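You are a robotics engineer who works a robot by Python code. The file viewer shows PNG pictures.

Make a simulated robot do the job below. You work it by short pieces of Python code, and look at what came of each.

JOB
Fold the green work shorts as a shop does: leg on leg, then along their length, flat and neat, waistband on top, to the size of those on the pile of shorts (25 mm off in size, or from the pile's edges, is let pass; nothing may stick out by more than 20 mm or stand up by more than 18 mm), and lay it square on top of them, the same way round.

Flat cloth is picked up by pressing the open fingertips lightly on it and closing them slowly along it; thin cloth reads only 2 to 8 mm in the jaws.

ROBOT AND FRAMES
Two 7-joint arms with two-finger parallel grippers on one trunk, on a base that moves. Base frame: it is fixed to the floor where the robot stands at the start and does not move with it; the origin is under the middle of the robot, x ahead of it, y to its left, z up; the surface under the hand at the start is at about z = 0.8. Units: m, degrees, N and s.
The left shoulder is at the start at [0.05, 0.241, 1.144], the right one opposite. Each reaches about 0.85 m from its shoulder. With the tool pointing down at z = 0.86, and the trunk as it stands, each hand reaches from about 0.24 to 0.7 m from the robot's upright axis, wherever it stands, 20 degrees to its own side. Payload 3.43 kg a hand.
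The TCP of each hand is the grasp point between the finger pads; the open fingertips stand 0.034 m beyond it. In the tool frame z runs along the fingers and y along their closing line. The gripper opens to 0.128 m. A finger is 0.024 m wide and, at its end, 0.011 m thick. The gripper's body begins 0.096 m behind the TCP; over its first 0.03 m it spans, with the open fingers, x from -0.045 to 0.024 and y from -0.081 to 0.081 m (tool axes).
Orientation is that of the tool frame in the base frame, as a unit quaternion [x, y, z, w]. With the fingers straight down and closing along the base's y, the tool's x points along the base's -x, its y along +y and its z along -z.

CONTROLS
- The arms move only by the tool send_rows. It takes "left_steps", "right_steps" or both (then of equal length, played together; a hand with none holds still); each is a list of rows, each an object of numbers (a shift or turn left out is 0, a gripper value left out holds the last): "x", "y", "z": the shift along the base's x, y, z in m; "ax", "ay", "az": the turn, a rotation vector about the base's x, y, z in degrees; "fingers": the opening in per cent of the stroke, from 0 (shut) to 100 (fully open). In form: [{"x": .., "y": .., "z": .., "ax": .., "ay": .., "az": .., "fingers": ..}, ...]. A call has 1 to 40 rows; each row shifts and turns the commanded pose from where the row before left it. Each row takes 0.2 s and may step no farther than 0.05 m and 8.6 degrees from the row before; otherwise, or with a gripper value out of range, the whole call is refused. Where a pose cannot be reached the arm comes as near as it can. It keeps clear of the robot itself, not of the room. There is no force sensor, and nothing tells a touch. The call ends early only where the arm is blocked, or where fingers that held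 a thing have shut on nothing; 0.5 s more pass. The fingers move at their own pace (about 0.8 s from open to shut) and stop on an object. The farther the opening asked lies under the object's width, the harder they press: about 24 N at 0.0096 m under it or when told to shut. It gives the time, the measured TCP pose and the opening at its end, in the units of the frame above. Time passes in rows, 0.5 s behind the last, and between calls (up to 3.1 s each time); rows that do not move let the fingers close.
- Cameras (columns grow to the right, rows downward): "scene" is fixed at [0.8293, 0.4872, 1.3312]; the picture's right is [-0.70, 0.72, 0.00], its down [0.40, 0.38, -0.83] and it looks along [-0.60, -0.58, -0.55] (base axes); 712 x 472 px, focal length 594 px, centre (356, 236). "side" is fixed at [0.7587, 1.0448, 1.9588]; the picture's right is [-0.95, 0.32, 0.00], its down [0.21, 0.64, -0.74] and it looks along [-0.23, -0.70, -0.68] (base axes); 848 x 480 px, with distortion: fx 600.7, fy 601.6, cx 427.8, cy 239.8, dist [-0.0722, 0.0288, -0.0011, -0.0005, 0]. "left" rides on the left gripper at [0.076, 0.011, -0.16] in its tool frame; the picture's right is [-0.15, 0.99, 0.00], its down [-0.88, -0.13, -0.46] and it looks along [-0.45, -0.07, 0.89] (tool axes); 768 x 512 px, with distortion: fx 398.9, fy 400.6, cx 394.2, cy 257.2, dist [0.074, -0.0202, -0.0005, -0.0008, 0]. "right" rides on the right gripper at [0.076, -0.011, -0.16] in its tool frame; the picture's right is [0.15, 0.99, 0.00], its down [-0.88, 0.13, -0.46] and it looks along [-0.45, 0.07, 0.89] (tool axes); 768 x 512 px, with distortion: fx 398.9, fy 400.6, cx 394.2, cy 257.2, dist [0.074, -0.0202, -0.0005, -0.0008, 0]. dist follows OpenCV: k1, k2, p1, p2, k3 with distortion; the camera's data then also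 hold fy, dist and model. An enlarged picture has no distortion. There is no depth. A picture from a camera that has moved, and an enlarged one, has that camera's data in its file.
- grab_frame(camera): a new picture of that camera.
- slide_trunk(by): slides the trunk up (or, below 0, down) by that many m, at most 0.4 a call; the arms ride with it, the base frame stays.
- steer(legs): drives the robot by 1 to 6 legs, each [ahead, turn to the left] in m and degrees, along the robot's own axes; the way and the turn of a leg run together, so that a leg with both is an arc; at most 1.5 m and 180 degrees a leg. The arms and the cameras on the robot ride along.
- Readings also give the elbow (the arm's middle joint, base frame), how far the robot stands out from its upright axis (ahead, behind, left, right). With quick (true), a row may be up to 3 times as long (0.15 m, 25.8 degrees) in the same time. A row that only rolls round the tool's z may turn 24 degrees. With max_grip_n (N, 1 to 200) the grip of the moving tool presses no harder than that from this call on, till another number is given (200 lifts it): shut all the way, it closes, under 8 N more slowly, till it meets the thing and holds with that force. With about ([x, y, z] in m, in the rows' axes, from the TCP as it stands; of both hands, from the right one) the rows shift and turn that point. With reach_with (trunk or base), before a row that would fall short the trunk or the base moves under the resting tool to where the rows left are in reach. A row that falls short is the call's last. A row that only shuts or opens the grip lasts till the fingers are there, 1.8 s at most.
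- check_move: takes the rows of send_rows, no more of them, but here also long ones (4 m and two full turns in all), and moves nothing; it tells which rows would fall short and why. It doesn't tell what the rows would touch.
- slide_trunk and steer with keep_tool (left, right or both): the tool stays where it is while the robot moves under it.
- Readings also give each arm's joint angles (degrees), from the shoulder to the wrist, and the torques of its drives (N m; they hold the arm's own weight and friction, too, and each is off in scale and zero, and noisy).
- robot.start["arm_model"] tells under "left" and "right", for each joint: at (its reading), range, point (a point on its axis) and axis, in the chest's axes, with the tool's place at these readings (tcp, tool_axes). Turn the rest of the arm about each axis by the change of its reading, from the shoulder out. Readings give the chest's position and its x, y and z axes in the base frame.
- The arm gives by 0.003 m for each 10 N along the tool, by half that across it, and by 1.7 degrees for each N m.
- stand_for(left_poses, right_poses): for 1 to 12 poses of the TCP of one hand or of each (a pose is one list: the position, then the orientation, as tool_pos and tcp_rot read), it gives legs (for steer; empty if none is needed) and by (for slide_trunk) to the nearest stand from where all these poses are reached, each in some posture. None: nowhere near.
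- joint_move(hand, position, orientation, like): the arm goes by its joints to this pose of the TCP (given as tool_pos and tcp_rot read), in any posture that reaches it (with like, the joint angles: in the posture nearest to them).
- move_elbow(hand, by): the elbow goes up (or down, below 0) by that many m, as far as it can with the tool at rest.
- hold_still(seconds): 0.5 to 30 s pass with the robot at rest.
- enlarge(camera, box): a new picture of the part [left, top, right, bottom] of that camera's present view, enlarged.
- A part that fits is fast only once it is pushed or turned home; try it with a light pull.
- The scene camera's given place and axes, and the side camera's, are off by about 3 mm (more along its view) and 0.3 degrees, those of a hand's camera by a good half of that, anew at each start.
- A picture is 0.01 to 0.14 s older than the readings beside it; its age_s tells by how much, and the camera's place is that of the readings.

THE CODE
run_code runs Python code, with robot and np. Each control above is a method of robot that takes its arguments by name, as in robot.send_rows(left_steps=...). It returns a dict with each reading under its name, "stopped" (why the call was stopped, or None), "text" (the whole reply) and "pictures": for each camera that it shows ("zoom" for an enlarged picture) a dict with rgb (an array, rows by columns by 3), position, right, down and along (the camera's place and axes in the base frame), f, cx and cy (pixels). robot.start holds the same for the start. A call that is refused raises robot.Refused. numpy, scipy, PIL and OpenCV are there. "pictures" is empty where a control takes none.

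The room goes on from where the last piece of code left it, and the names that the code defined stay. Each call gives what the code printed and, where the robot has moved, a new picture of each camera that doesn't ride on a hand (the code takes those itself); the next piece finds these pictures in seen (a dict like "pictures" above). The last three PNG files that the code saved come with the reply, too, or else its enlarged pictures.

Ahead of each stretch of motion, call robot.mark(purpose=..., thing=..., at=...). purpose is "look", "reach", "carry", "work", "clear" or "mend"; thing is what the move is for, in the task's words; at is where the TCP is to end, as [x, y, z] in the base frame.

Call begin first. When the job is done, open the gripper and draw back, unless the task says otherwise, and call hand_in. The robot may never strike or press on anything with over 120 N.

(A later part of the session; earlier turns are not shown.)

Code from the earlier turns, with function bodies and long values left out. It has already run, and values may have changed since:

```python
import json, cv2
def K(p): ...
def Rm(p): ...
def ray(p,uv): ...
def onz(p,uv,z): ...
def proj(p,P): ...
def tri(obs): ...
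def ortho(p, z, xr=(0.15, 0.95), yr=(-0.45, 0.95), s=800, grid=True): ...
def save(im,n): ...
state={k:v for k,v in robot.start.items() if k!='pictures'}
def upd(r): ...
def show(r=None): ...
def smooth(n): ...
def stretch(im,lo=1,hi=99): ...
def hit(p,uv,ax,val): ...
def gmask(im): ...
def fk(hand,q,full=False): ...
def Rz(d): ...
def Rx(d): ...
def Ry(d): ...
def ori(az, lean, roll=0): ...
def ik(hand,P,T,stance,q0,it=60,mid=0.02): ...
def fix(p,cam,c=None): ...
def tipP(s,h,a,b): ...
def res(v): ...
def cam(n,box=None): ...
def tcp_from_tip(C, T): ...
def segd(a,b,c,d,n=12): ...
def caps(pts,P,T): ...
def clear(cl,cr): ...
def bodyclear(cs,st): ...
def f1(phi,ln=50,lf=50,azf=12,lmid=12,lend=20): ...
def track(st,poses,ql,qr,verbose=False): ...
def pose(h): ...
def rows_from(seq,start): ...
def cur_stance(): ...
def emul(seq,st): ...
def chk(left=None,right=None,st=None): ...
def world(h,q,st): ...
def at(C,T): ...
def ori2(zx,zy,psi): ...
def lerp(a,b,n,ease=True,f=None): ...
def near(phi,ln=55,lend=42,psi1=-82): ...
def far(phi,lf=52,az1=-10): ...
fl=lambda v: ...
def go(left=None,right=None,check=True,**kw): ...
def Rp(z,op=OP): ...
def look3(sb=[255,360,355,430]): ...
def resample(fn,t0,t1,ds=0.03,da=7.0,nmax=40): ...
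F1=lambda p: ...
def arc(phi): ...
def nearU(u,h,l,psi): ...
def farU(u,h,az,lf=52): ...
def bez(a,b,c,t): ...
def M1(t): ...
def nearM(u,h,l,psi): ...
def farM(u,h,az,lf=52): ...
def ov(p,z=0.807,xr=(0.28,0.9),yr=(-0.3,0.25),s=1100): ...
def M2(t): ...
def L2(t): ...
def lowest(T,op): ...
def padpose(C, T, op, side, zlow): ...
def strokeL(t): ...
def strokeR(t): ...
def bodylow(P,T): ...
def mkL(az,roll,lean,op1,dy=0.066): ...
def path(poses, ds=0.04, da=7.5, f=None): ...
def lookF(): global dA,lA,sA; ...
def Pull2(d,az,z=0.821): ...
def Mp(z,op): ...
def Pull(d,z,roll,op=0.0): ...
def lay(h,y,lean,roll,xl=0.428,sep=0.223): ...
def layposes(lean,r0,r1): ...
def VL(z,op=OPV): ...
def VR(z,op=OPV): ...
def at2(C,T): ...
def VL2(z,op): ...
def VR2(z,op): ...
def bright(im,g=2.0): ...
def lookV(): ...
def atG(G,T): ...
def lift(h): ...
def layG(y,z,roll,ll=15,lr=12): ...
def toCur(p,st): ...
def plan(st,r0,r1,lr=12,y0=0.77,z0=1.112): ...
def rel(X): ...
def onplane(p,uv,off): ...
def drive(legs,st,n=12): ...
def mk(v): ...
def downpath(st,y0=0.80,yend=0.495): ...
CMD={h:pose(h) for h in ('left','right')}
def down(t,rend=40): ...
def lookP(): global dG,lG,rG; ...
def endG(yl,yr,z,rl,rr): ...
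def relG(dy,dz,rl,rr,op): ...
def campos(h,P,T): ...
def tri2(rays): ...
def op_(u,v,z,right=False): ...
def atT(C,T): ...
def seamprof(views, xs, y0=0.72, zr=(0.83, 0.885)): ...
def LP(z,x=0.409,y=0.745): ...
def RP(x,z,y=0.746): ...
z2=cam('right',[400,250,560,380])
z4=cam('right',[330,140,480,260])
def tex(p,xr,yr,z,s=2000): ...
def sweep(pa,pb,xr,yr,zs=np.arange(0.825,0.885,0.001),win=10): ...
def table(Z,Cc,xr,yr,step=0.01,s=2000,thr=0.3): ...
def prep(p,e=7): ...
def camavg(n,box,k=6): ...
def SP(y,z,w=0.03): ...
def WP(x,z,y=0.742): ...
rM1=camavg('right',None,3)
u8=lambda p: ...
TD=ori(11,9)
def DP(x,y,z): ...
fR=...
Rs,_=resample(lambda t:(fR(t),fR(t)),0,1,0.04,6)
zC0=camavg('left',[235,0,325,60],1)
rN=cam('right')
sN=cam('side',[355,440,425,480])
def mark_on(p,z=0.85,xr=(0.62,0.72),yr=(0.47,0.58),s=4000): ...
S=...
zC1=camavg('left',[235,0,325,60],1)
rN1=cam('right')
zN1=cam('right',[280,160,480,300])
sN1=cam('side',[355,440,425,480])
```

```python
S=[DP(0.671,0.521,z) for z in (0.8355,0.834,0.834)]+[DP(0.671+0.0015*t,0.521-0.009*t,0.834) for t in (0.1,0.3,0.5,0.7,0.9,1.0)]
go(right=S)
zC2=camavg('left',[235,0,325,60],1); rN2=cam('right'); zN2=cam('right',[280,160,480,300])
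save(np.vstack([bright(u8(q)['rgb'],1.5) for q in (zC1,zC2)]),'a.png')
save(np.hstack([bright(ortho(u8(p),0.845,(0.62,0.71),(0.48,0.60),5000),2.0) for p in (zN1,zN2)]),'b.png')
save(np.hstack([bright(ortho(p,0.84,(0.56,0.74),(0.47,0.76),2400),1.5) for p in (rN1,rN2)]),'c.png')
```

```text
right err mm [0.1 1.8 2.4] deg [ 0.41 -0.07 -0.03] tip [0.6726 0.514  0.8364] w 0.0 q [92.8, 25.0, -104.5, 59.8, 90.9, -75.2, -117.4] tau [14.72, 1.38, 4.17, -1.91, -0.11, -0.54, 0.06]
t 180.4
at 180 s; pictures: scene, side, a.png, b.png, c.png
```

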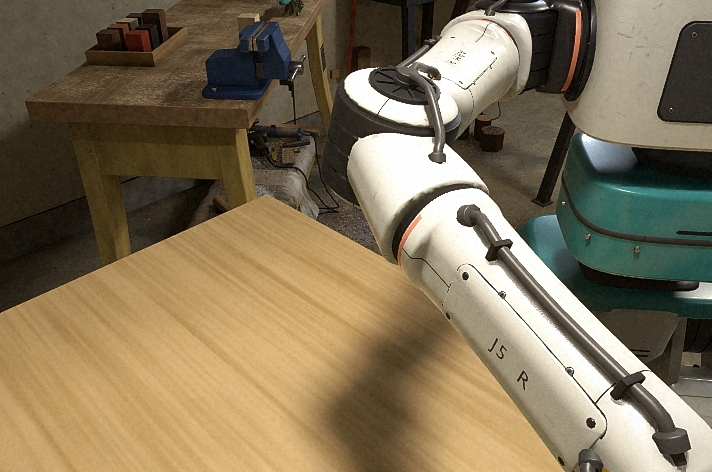

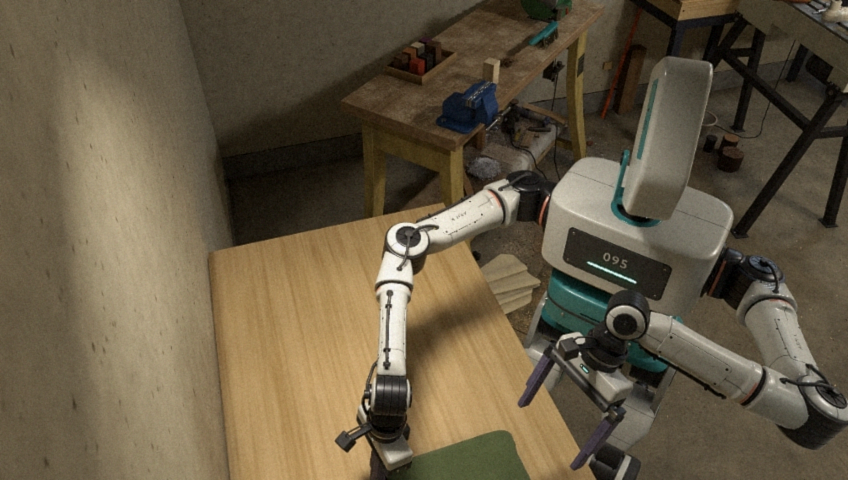

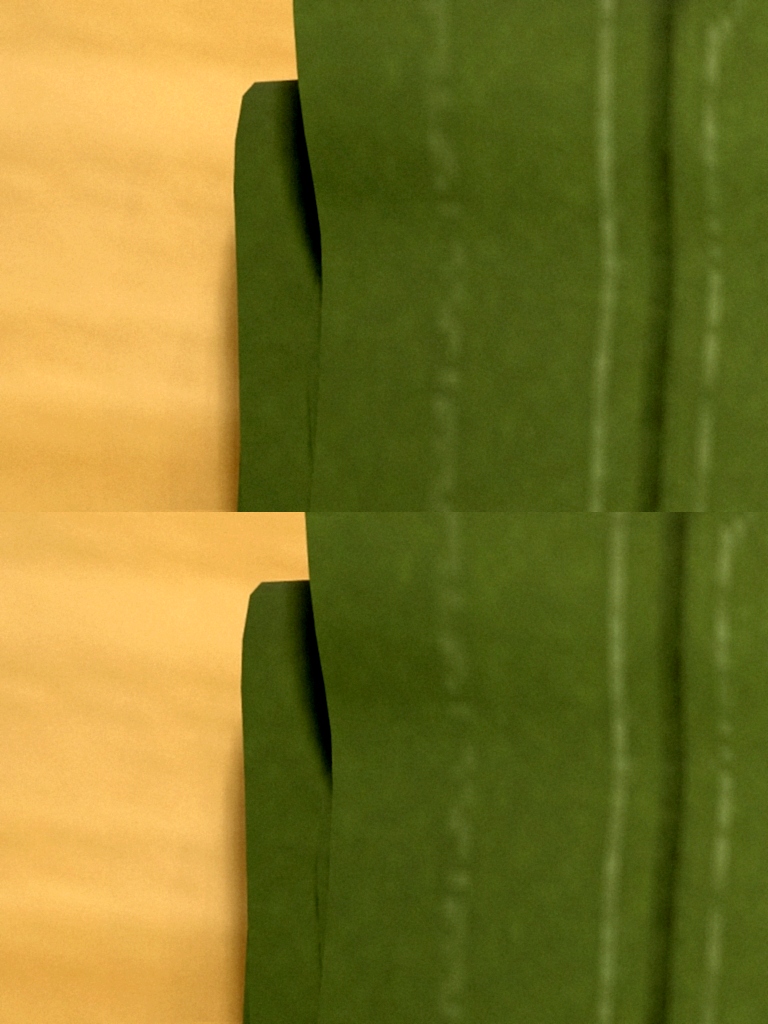

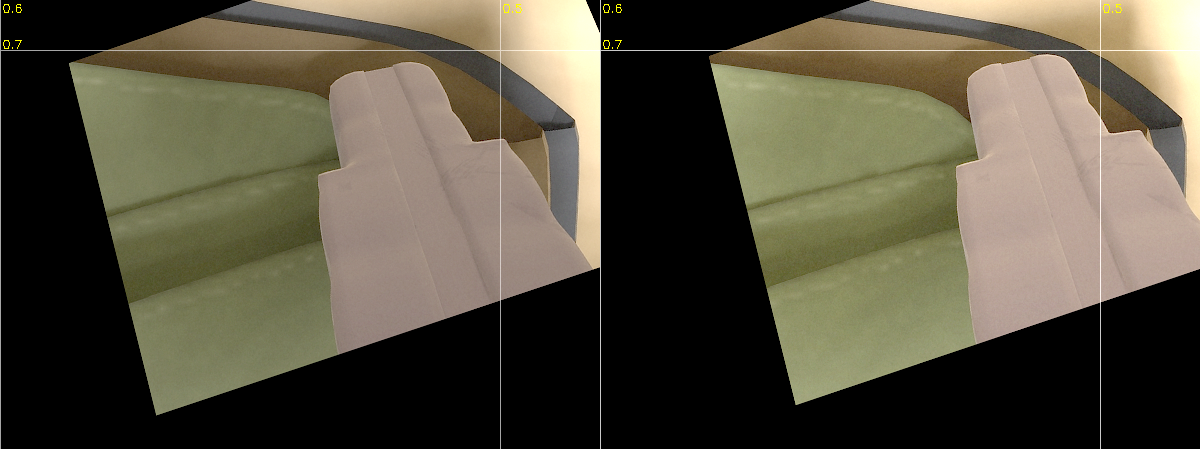

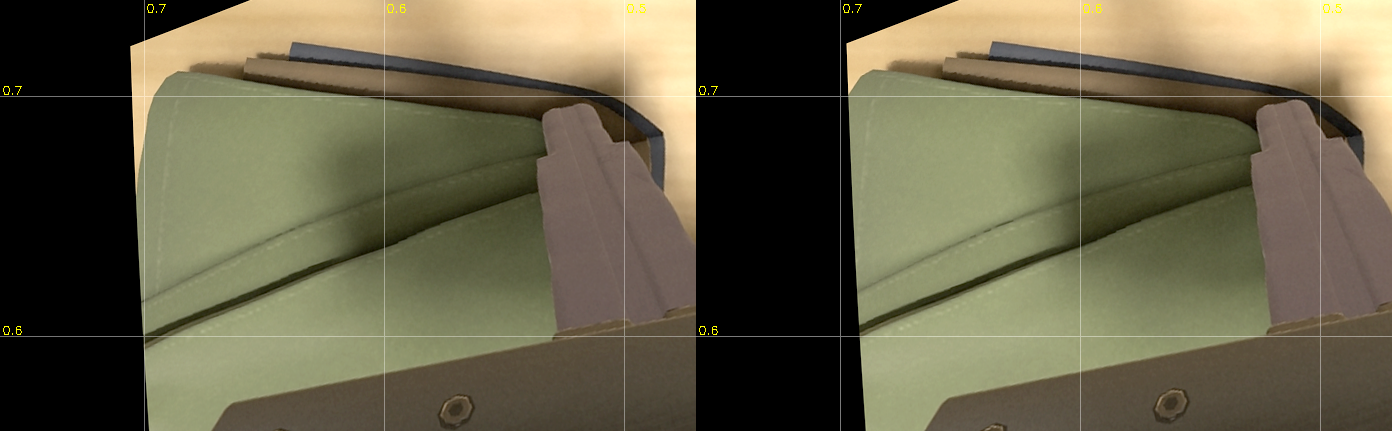

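```python
TG=Rx(12)@ori(2,0)
def GP(y,z,w,x=0.661): return atT([x,y,z],TG)+(w,)
fR=path([CMD['right'],DP(0.672,0.513,0.875),GP(0.503,0.880,0),GP(0.503,0.864,0)],f=lambda t:0.0 if t<0.25 else 0.028)
Rs,_=resample(lambda t:(fR(t),fR(t)),0,1,0.012,5)
print(len(Rs),chk(None,list(Rs)+[GP(0.503,0.837,0.028),GP(0.485,0.84,0.0)]))
robot.mark(purpose='mend',thing='green work shorts (draw the fold back to the pile edge)',at=[float(v) for v in GP(0.503,0.837,0)[0]])
go(right=Rs)
rN3=cam('right'); zN3=cam('right',[290,140,500,280]); sN3=cam('side',[355,440,425,480])
def mark_on(p,z=0.845,xr=(0.61,0.71),yr=(0.46,0.57),s=4000):
    im=bright(ortho(u8(p),z,xr,yr,s),1.8).copy(); P,T=pose('right'); w=state['right_gripper_width']/2
    for sg in (-1,1):
        pts=[P+T@np.array([a,sg*b,0.034]) for a,b in ((-.012,w),(-.012,w+.011),(.012,w+.011),(.012,w))]
        cv2.polylines(im,[np.array([[(yr[1]-q[1])*s,(xr[1]-q[0])*s] for q in pts]).astype(np.int32)],True,(255,0,0),1)
    return im
save(bright(zN3['rgb'],1.8),'a.png'); save(np.hstack([mark_on(p) for p in (rM1,zN3)]),'b.png'); save(bright(sN3['rgb'],1.6),'c.png')
```

```text
9 every row is in reach
right err mm [0.  0.3 0.5] deg [-0.05 -0.03  0.07] tip [0.649  0.5028 0.8644] w 0.028 q [93.7, 36.2, -99.6, 69.2, 99.6, -72.9, -112.3] tau [14.99, 0.56, 6.67, -1.77, 0.08, 0.13, 0.0]
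t 182.5
at 183 s; pictures: scene, side, a.png, b.png, c.png
```

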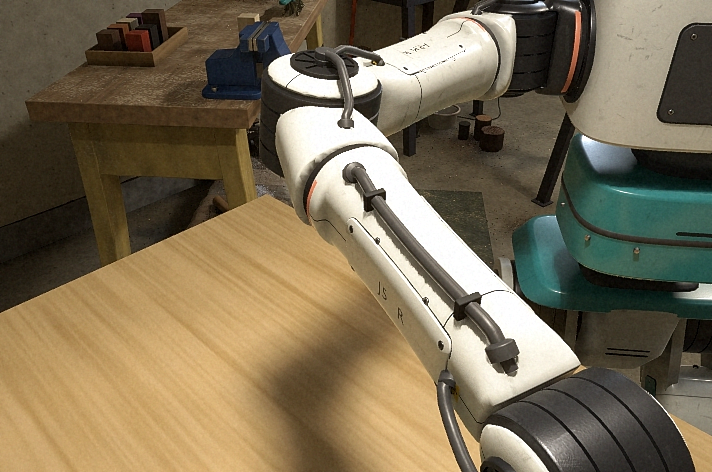

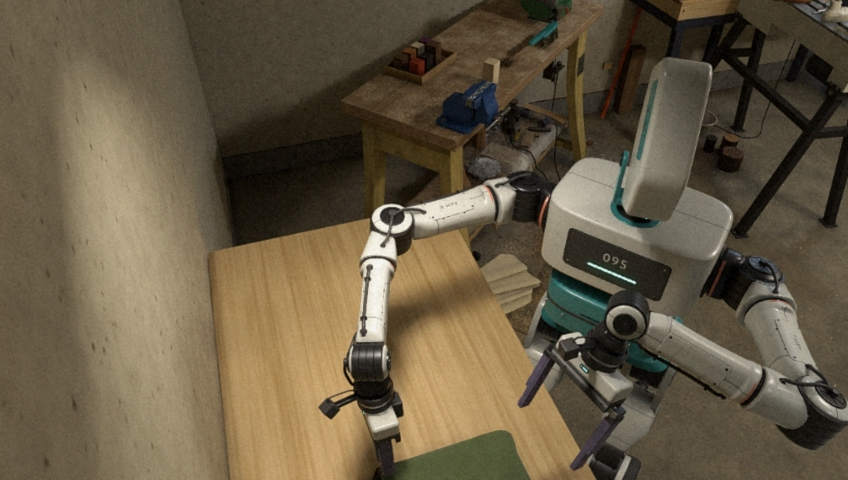

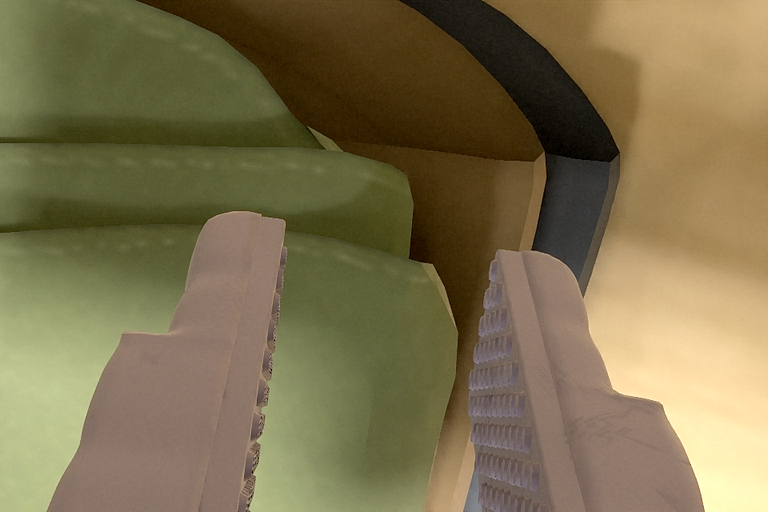

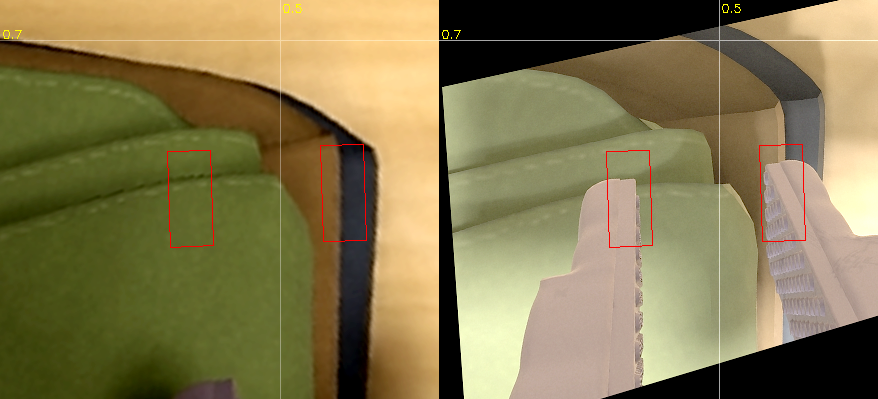

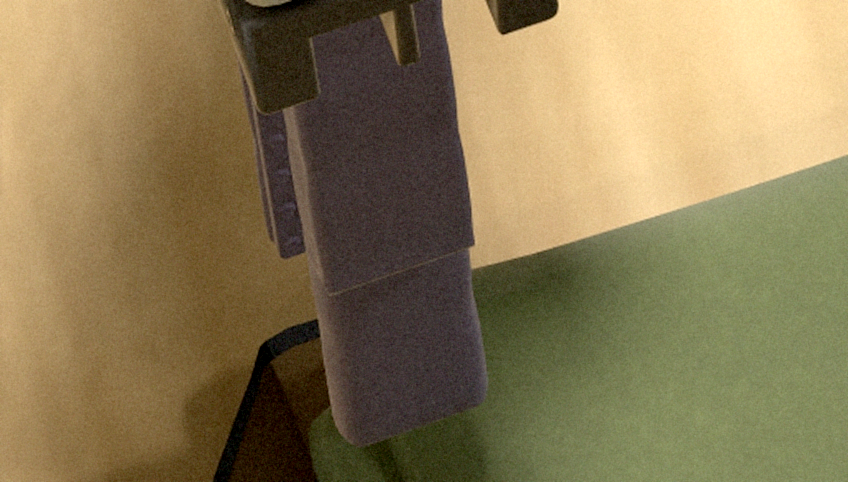

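```python
X=0.662
S=[GP(0.502,z,0.032,X) for z in (0.855,0.846,0.840,0.8375)]+[GP(y,0.8375,w,X) for y,w in ((0.5015,0.027),(0.5005,0.022),(0.499,0.017),(0.498,0.012),(0.497,0.0),(0.497,0.0),(0.497,0.0))]
go(right=S)
zC3=camavg('left',[235,0,325,60],1); zN4=cam('right',[290,140,500,280]); rN4=cam('right'); lN4=cam('left')
save(np.vstack([bright(u8(q)['rgb'],1.5) for q in (zC0,zC3)]),'a.png'); save(bright(zN4['rgb'],1.8),'b.png'); save(np.vstack([bright(rN4['rgb'],1.4),bright(lN4['rgb'],1.4)]),'c.png')
```

```text
right err mm [0.1 0.6 0.8] deg [0.29 0.09 0.08] tip [0.65   0.4973 0.8383] w 0.005 q [90.7, 37.2, -99.5, 69.6, 98.2, -70.2, -112.9] tau [14.18, 0.91, 5.73, -2.13, -0.08, -0.11, -0.01]
t 185.5
at 186 s; pictures: scene, side, a.png, b.png, c.png
```

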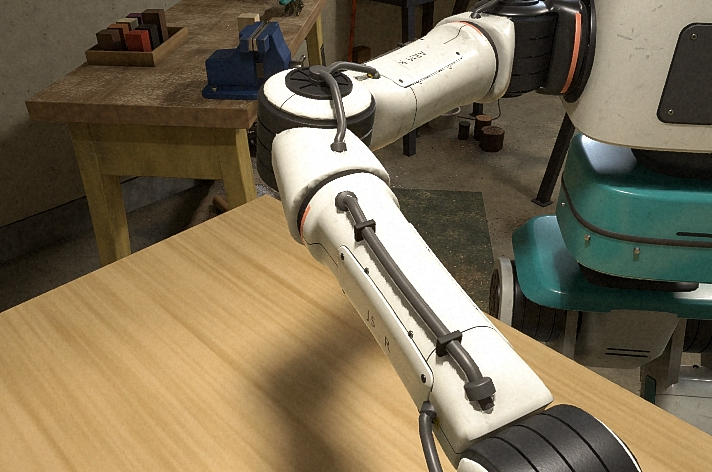

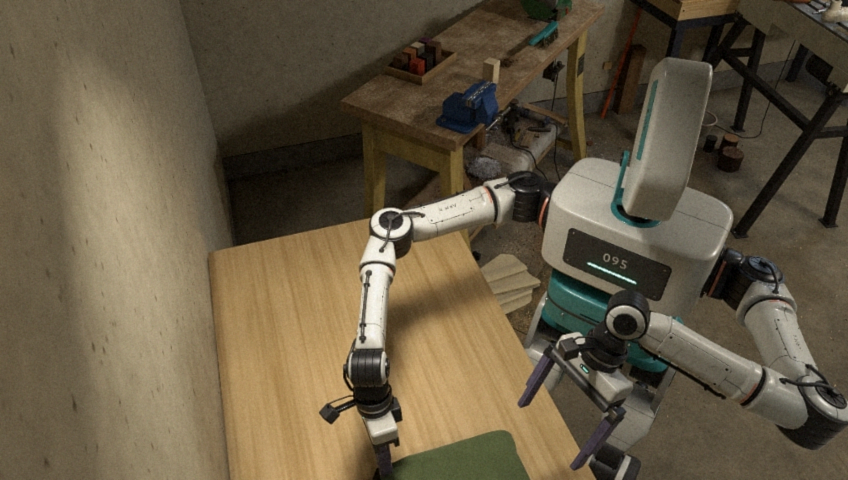

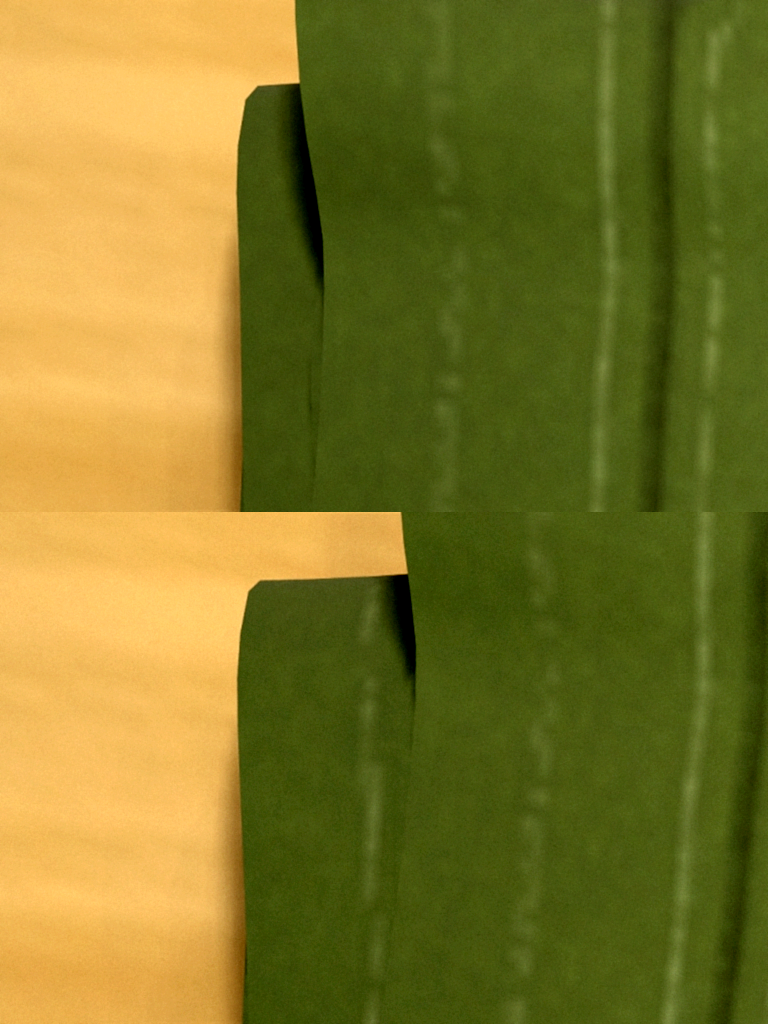

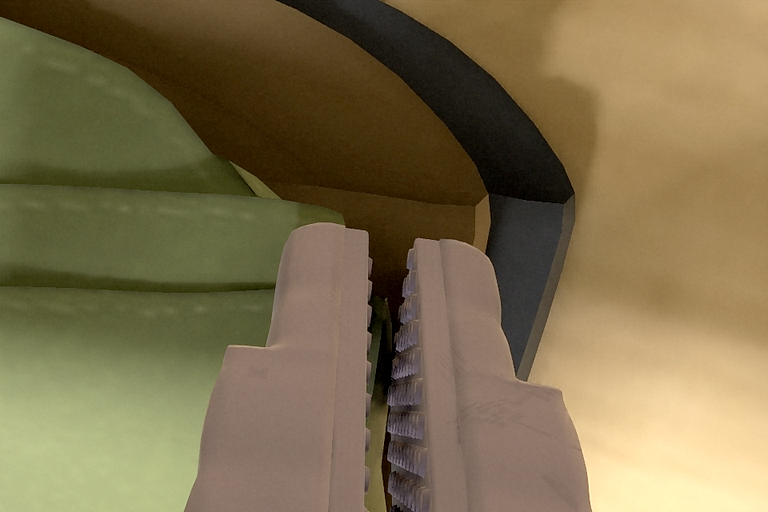

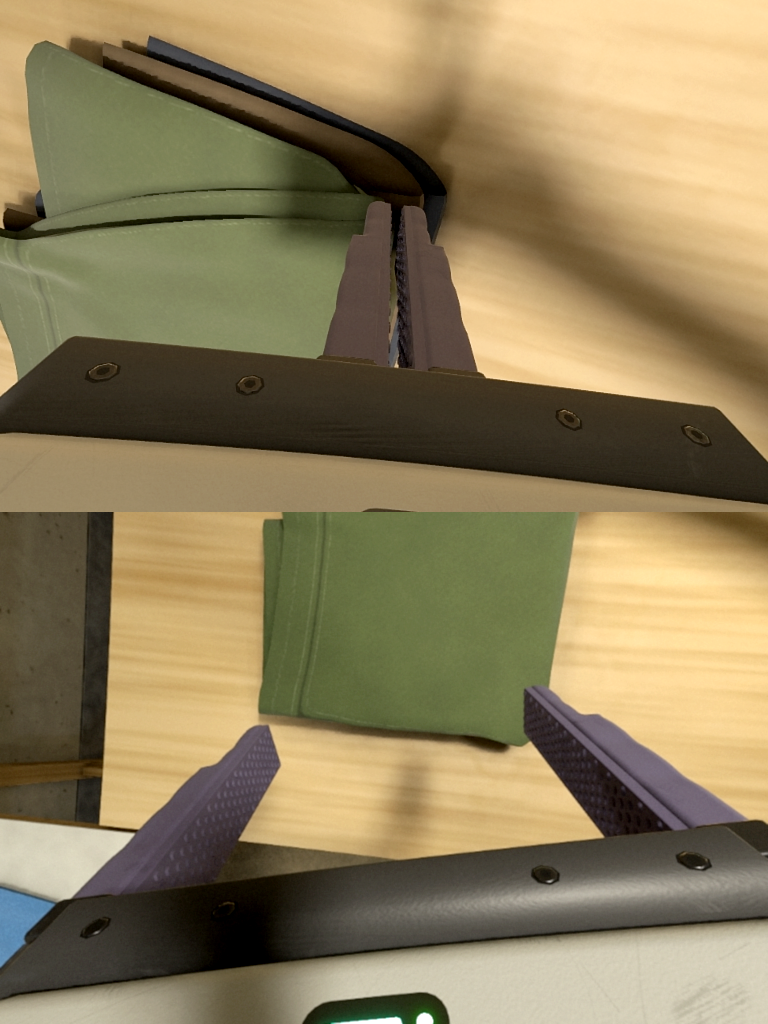

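```python
TG2=Rx(8)@ori(2,0)
def GQ(y,z,w,x=0.679): return atT([x,y,z],TG2)+(w,)
S=[GP(0.497,0.8385,0.014,X),GP(0.497,0.8385,0.014,X),GP(0.497,0.841,0.014,X),GP(0.496,0.849,0.016,X),GP(0.497,0.860,0.022,0.665),GQ(0.504,0.866,0.028,0.673),GQ(0.510,0.862,0.028,0.679)]
robot.mark(purpose='mend',thing='green work shorts (draw the lower leg back)',at=[float(v) for v in GQ(0.51,0.835,0)[0]])
go(right=S)
zC4=camavg('left',[235,0,325,60],1); zN5=cam('right',[290,140,500,280]); rN5=cam('right'); sN5=cam('side',[355,440,425,480])
save(bright(zN5['rgb'],1.8),'a.png'); save(np.hstack([mark_on(p,0.843) for p in (zN3,zN5)]),'b.png'); save(np.vstack([bright(u8(q)['rgb'],1.5) for q in (rN5,zC4)]),'c.png')
```

```text
right err mm [-0.3 -0.2  0.8] deg [ 0.26  0.15 -0.04] tip [0.6666 0.5096 0.8628] w 0.028 q [92.5, 29.7, -98.4, 57.6, 99.4, -77.7, -117.0] tau [15.99, 0.87, 5.84, -1.46, 0.04, 0.18, 0.07]
t 187.4
at 187 s; pictures: scene, side, a.png, b.png, c.png
```

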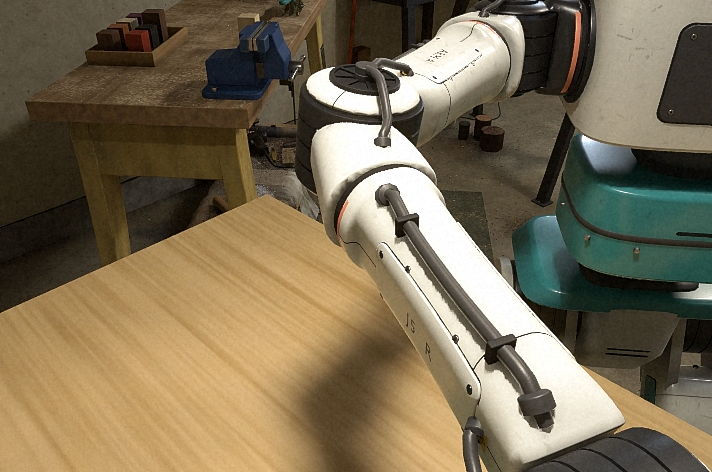

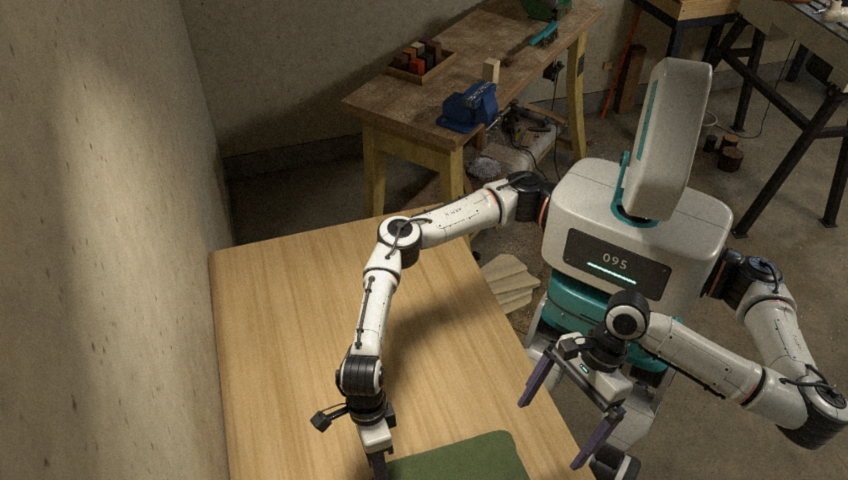

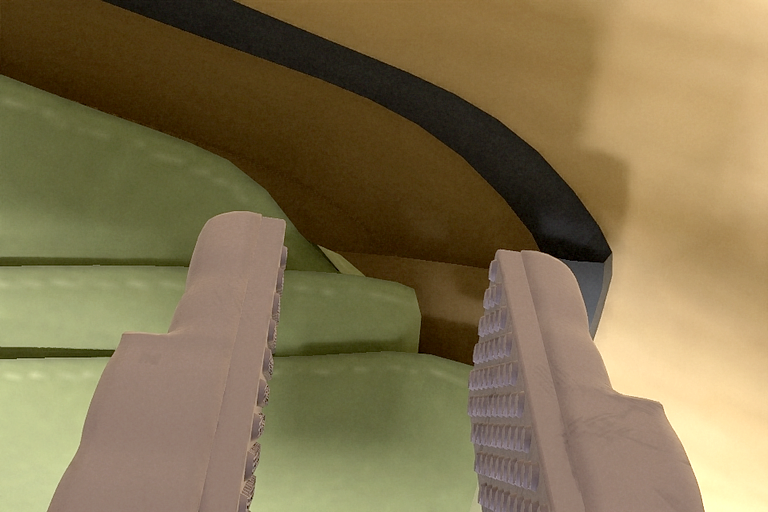

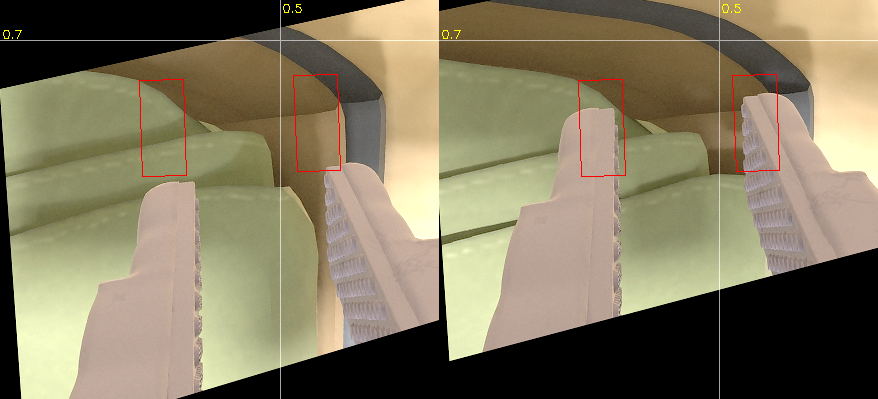

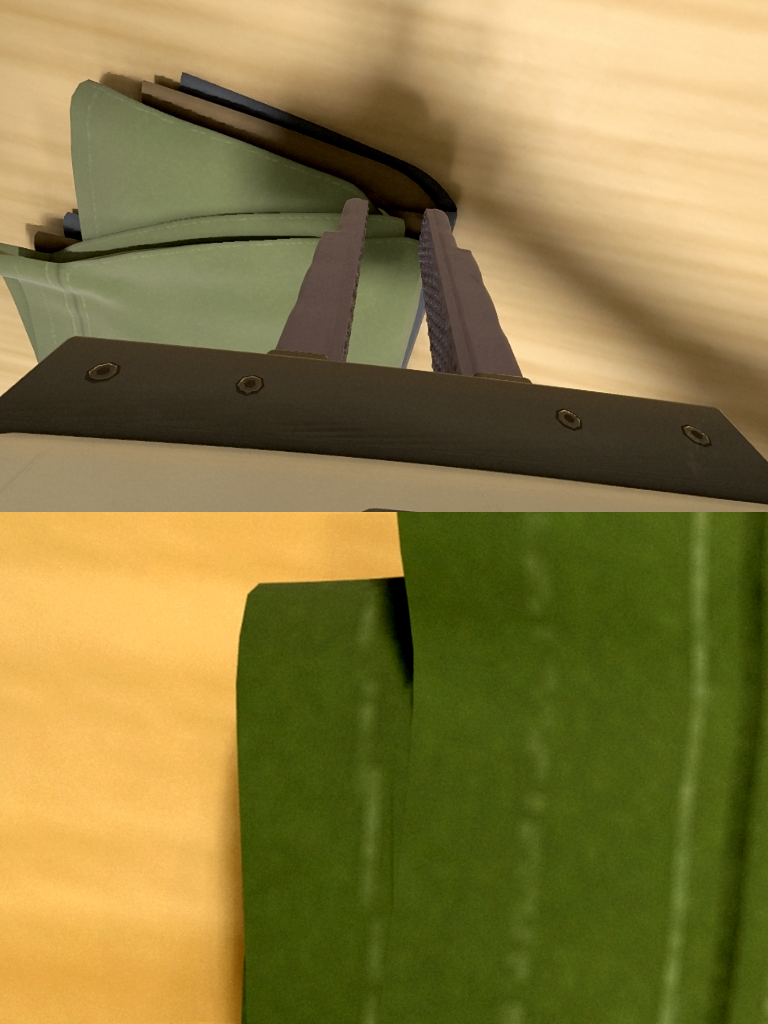

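```python
X=0.682
S=[GQ(0.508,z,0.028,X) for z in (0.854,0.845,0.838,0.8345)]+[GQ(y,z,w,X) for y,z,w in ((0.507,0.8347,0.024),(0.5055,0.835,0.020),(0.504,0.8353,0.016),(0.5025,0.8356,0.012),(0.501,0.8358,0.0),(0.501,0.8358,0.0),(0.501,0.8358,0.0))]
go(right=S)
zC5=camavg('left',[235,0,325,60],1); zN6=cam('right',[290,140,500,280]); rN6=cam('right')
save(bright(zN6['rgb'],1.8),'a.png'); save(np.vstack([bright(u8(q)['rgb'],1.5) for q in (zC4,zC5)]),'b.png'); save(bright(rN6['rgb'],1.4),'c.png')
```

```text
right err mm [ 0.7 -0.2  1.1] deg [ 0.15 -0.09  0.06] tip [0.6708 0.5005 0.8369] w 0.0 q [91.2, 30.8, -100.9, 58.3, 99.7, -74.3, -117.6] tau [15.69, -0.36, 5.88, -2.3, 0.19, 0.04, -0.08]
t 189.6
at 190 s; pictures: scene, side, a.png, b.png, c.png
```

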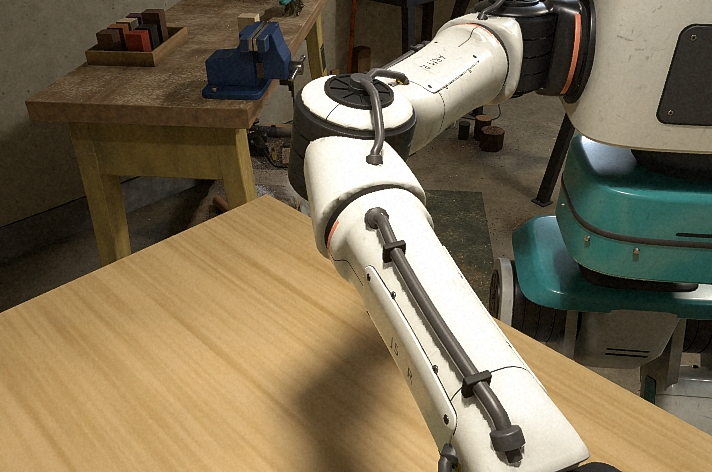

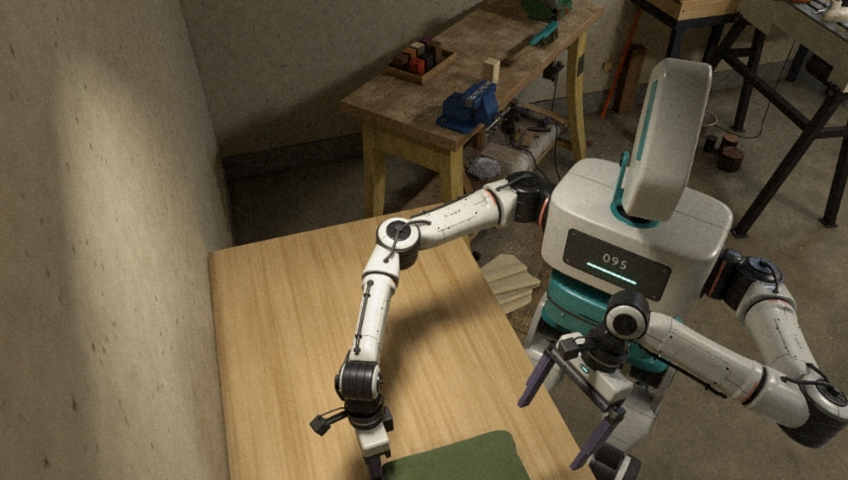

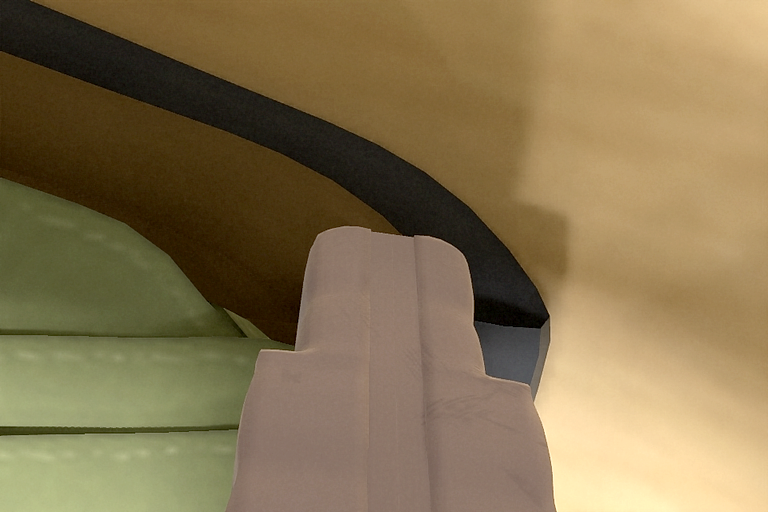

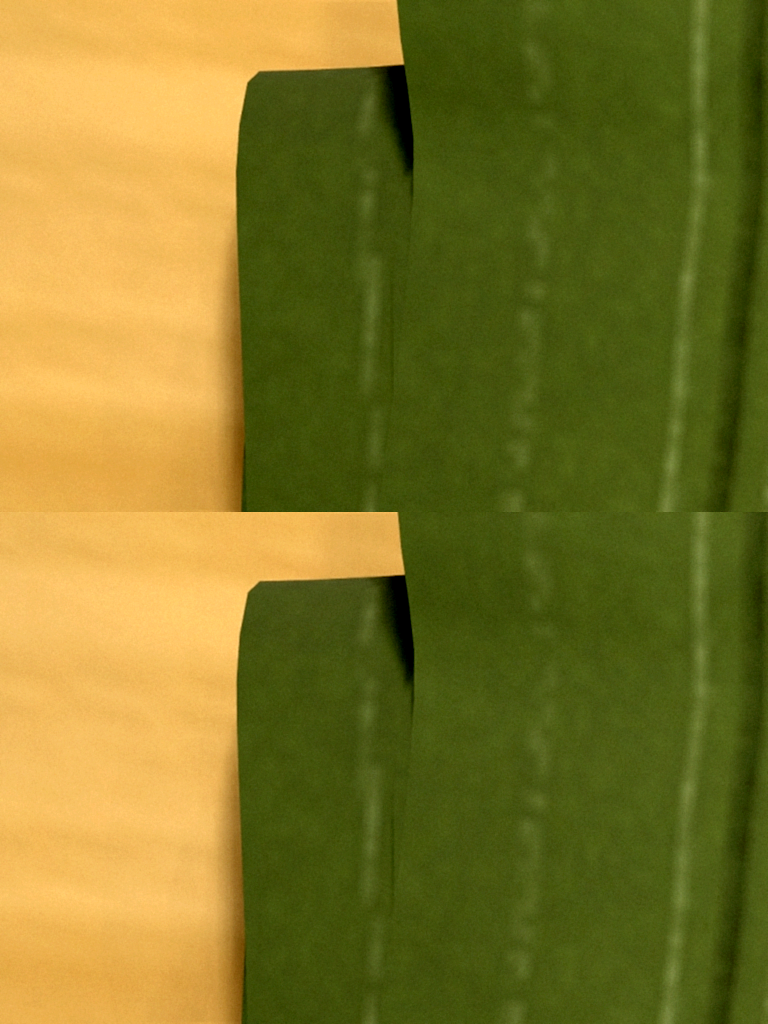

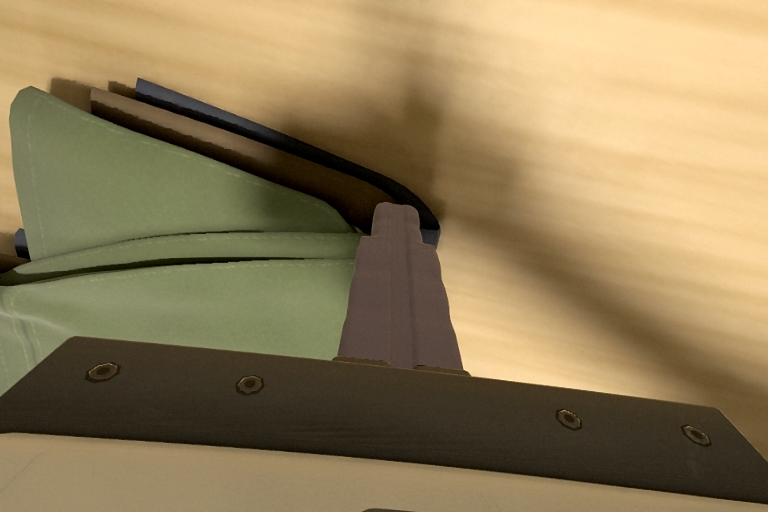

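```python
zN7=cam('right',[150,170,400,330])
A=[bright(ortho(u8(p),z,(0.61,0.71),(0.50,0.64),5000),1.7) for p,z in ((zN7,0.847),(rM1,0.847))]
for im in A:
    for x in np.arange(0.62,0.71,0.01): cv2.line(im,(0,int((0.71-x)*5000)),(12,int((0.71-x)*5000)),(255,255,0),1); cv2.putText(im,'%.2f'%x,(14,int((0.71-x)*5000)+4),0,.4,(255,255,0),1)
    for y in np.arange(0.51,0.64,0.01): cv2.line(im,(int((0.64-y)*5000),488),(int((0.64-y)*5000),500),(255,255,0),1); cv2.putText(im,'%.2f'%y,(int((0.64-y)*5000)-14,484),0,.4,(255,255,0),1)
save(np.hstack(A),'a.png'); print(zN7['position'])
```

```text
[0.761  0.4867 1.029 ]
at 190 s; pictures: a.png
```

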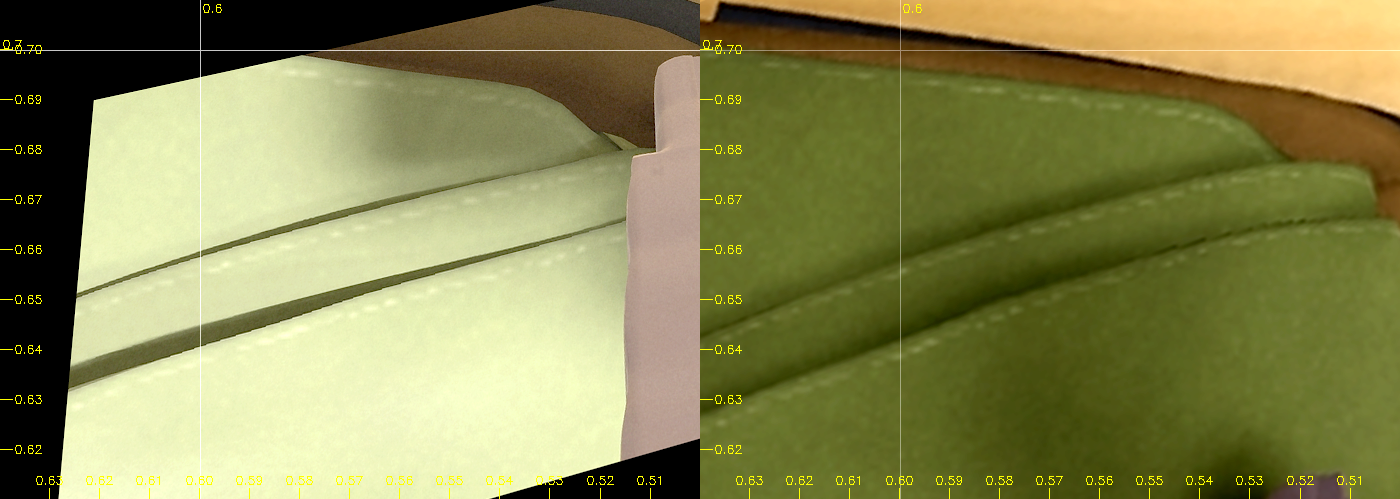

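```python
TE=ori(15,2); u=np.array([np.sin(np.radians(15)),-np.cos(np.radians(15)),0]); n=np.array([-u[1],u[0],0]); W=0.07
C0=np.array([0.658,0.559,0])
def EP(s,z,w=W): return at(C0+u*(s+W/2+0.0055)+[0,0,z],TE)+(w,)
fR=path([CMD['right'],GQ(0.501,0.872,0,0.683),EP(0,0.880),EP(0,0.860)],f=lambda t:0.0 if t<0.15 else W)
Rs,_=resample(lambda t:(fR(t),fR(t)),0,1,0.012,4)
S=list(Rs)+[EP(0,z) for z in (0.850,0.842,0.837,0.8355)]+[EP(s,0.8355) for s in (0.001,0.003,0.006,0.009,0.012,0.013)]
print(len(S))
go(right=S)
zC6=camavg('left',[235,0,325,60],1); zN8=cam('right',[200,130,500,330]); rN8=cam('right')
save(bright(zN8['rgb'],1.6),'a.png'); save(np.vstack([bright(u8(q)['rgb'],1.5) for q in (zC5,zC6)]),'b.png'); save(bright(rN8['rgb'],1.4),'c.png')
```

```text
20
right err mm [-0.5  2.1  2.2] deg [ 0.78  0.02 -0.15] tip [0.6713 0.5099 0.8377] w 0.07 q [91.2, 21.8, -102.2, 48.4, 97.5, -80.1, -130.6] tau [14.22, 1.89, 3.61, -2.59, -0.48, -0.65, 0.01]
t 194.0
at 194 s; pictures: scene, side, a.png, b.png, c.png
```

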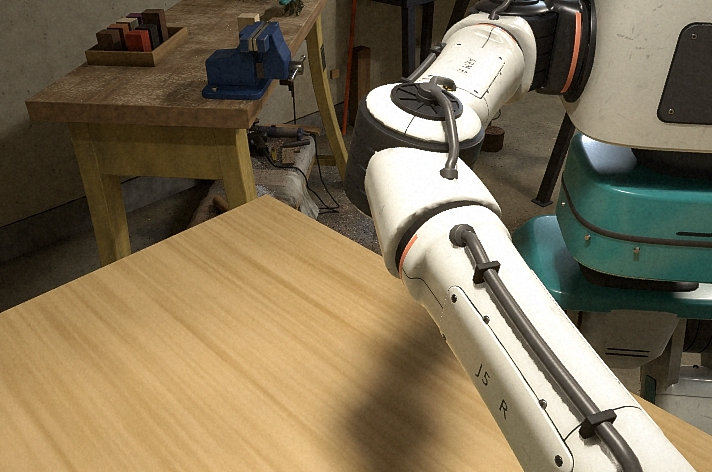

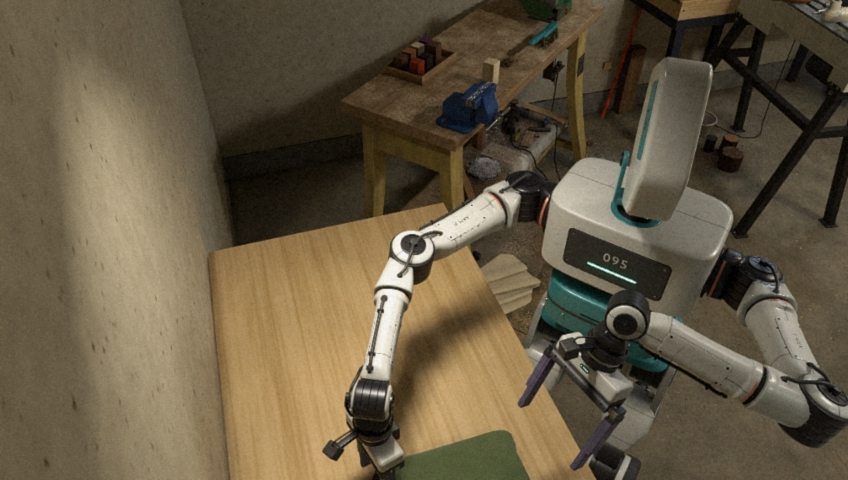

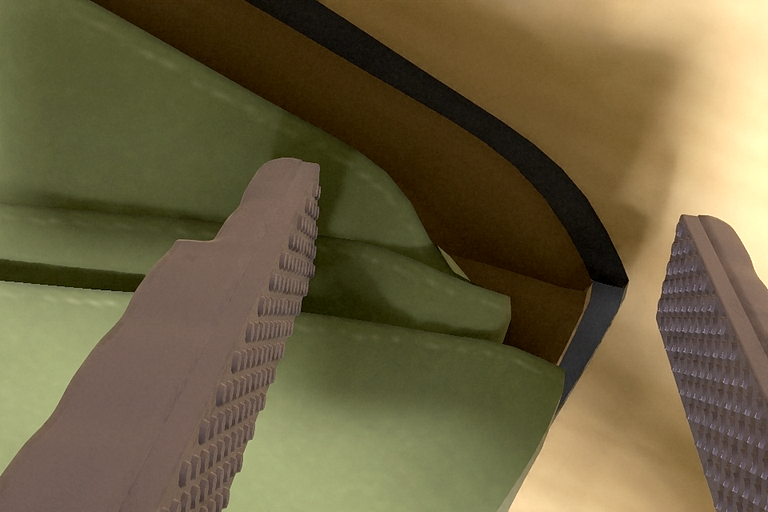

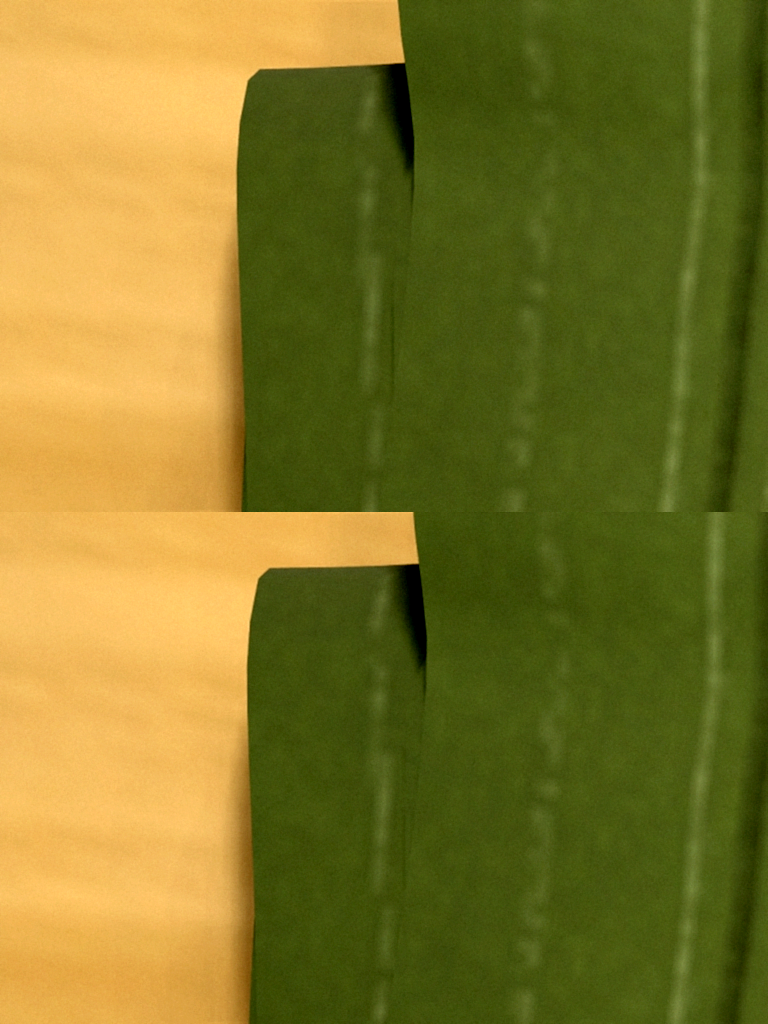

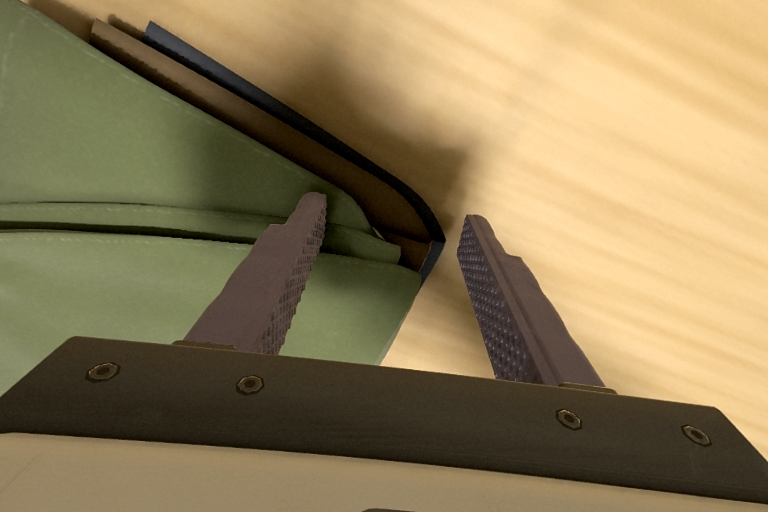

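```python
zN9=cam('right',[60,140,360,340])
def ticks(im,xr,yr,s):
    im=im.copy()
    for x in np.arange(xr[0]+.01,xr[1],0.01): cv2.line(im,(0,int((xr[1]-x)*s)),(12,int((xr[1]-x)*s)),(255,255,0),1); cv2.putText(im,'%.2f'%x,(14,int((xr[1]-x)*s)+4),0,.4,(255,255,0),1)
    for y in np.arange(yr[0]+.01,yr[1],0.01): cv2.line(im,(int((yr[1]-y)*s),0),(int((yr[1]-y)*s),im.shape[0]),(255,255,0),1) if round(y*100)%2==0 else None; cv2.putText(im,'%.2f'%y,(int((yr[1]-y)*s)-14,im.shape[0]-6),0,.4,(255,255,0),1)
    return im
xr,yr=(0.62,0.70),(0.50,0.65)
A=[ticks(bright(ortho(u8(p),0.845,xr,yr,7000,grid=False),1.5),xr,yr,7000) for p in (zN7,zN9)]
save(np.vstack(A),'a.png'); print(zN9['position'])
```

```text
[0.7503 0.5388 1.0327]
at 194 s; pictures: a.png
```

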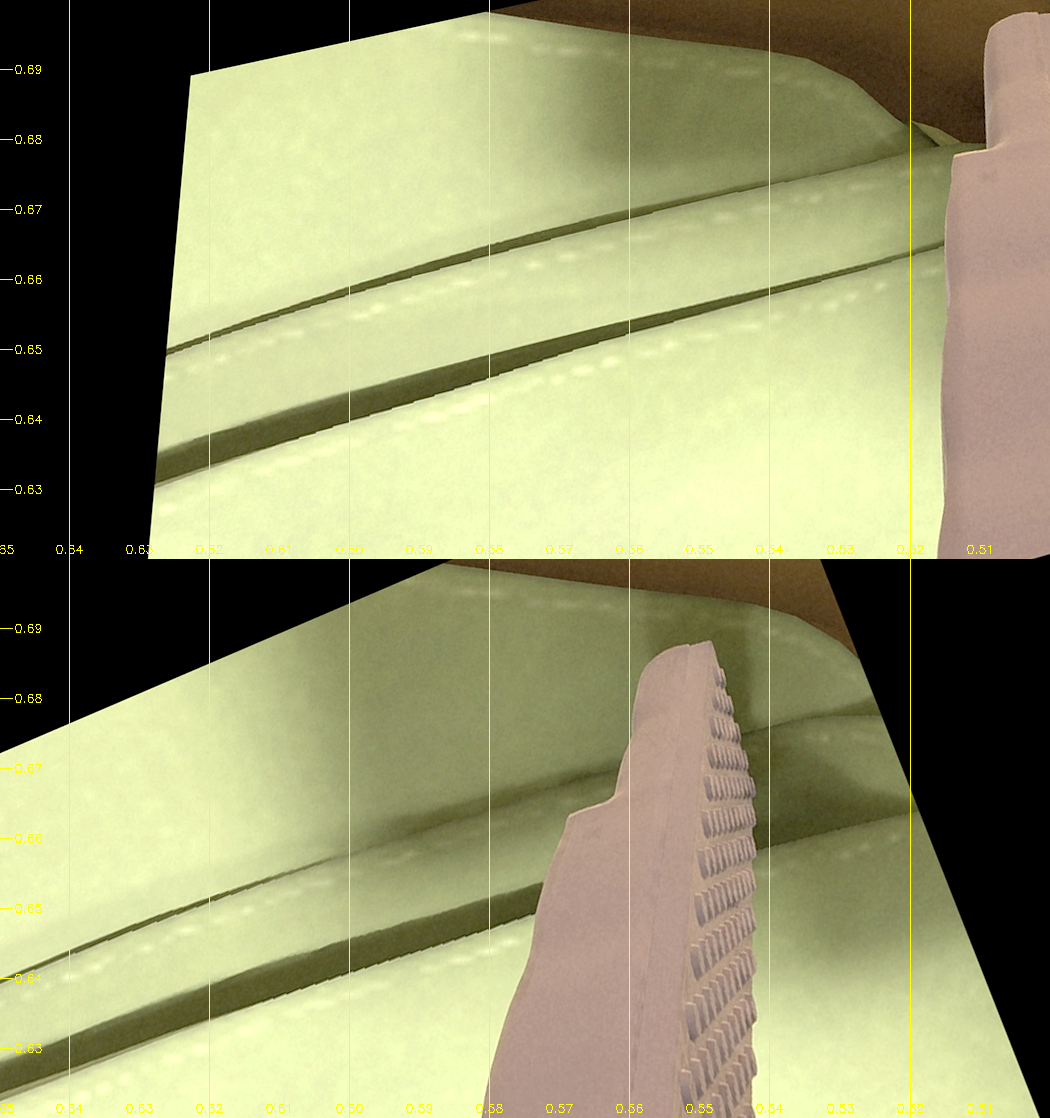

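```python
S=[EP(0.013,0.8335),EP(0.014,0.8325)]+[EP(s,0.8325) for s in (0.016,0.019,0.022,0.025,0.028,0.030)]
go(right=S)
zC7=camavg('left',[235,0,325,60],1); zN10=cam('right',[200,130,500,330]); rN10=cam('right')
save(bright(zN10['rgb'],1.5),'a.png'); save(np.vstack([bright(u8(q)['rgb'],1.5) for q in (zC6,zC7)]),'b.png'); save(bright(rN10['rgb'],1.3),'c.png')
```

```text
right err mm [-0.9  3.7  4.3] deg [ 1.09  0.29 -0.15] tip [0.6752 0.4953 0.8368] w 0.0706 q [91.1, 24.9, -101.7, 51.5, 97.1, -79.8, -130.7] tau [12.87, 2.77, 2.15, -2.51, -0.82, -1.08, -0.07]
t 195.8
at 196 s; pictures: scene, side, a.png, b.png, c.png
```

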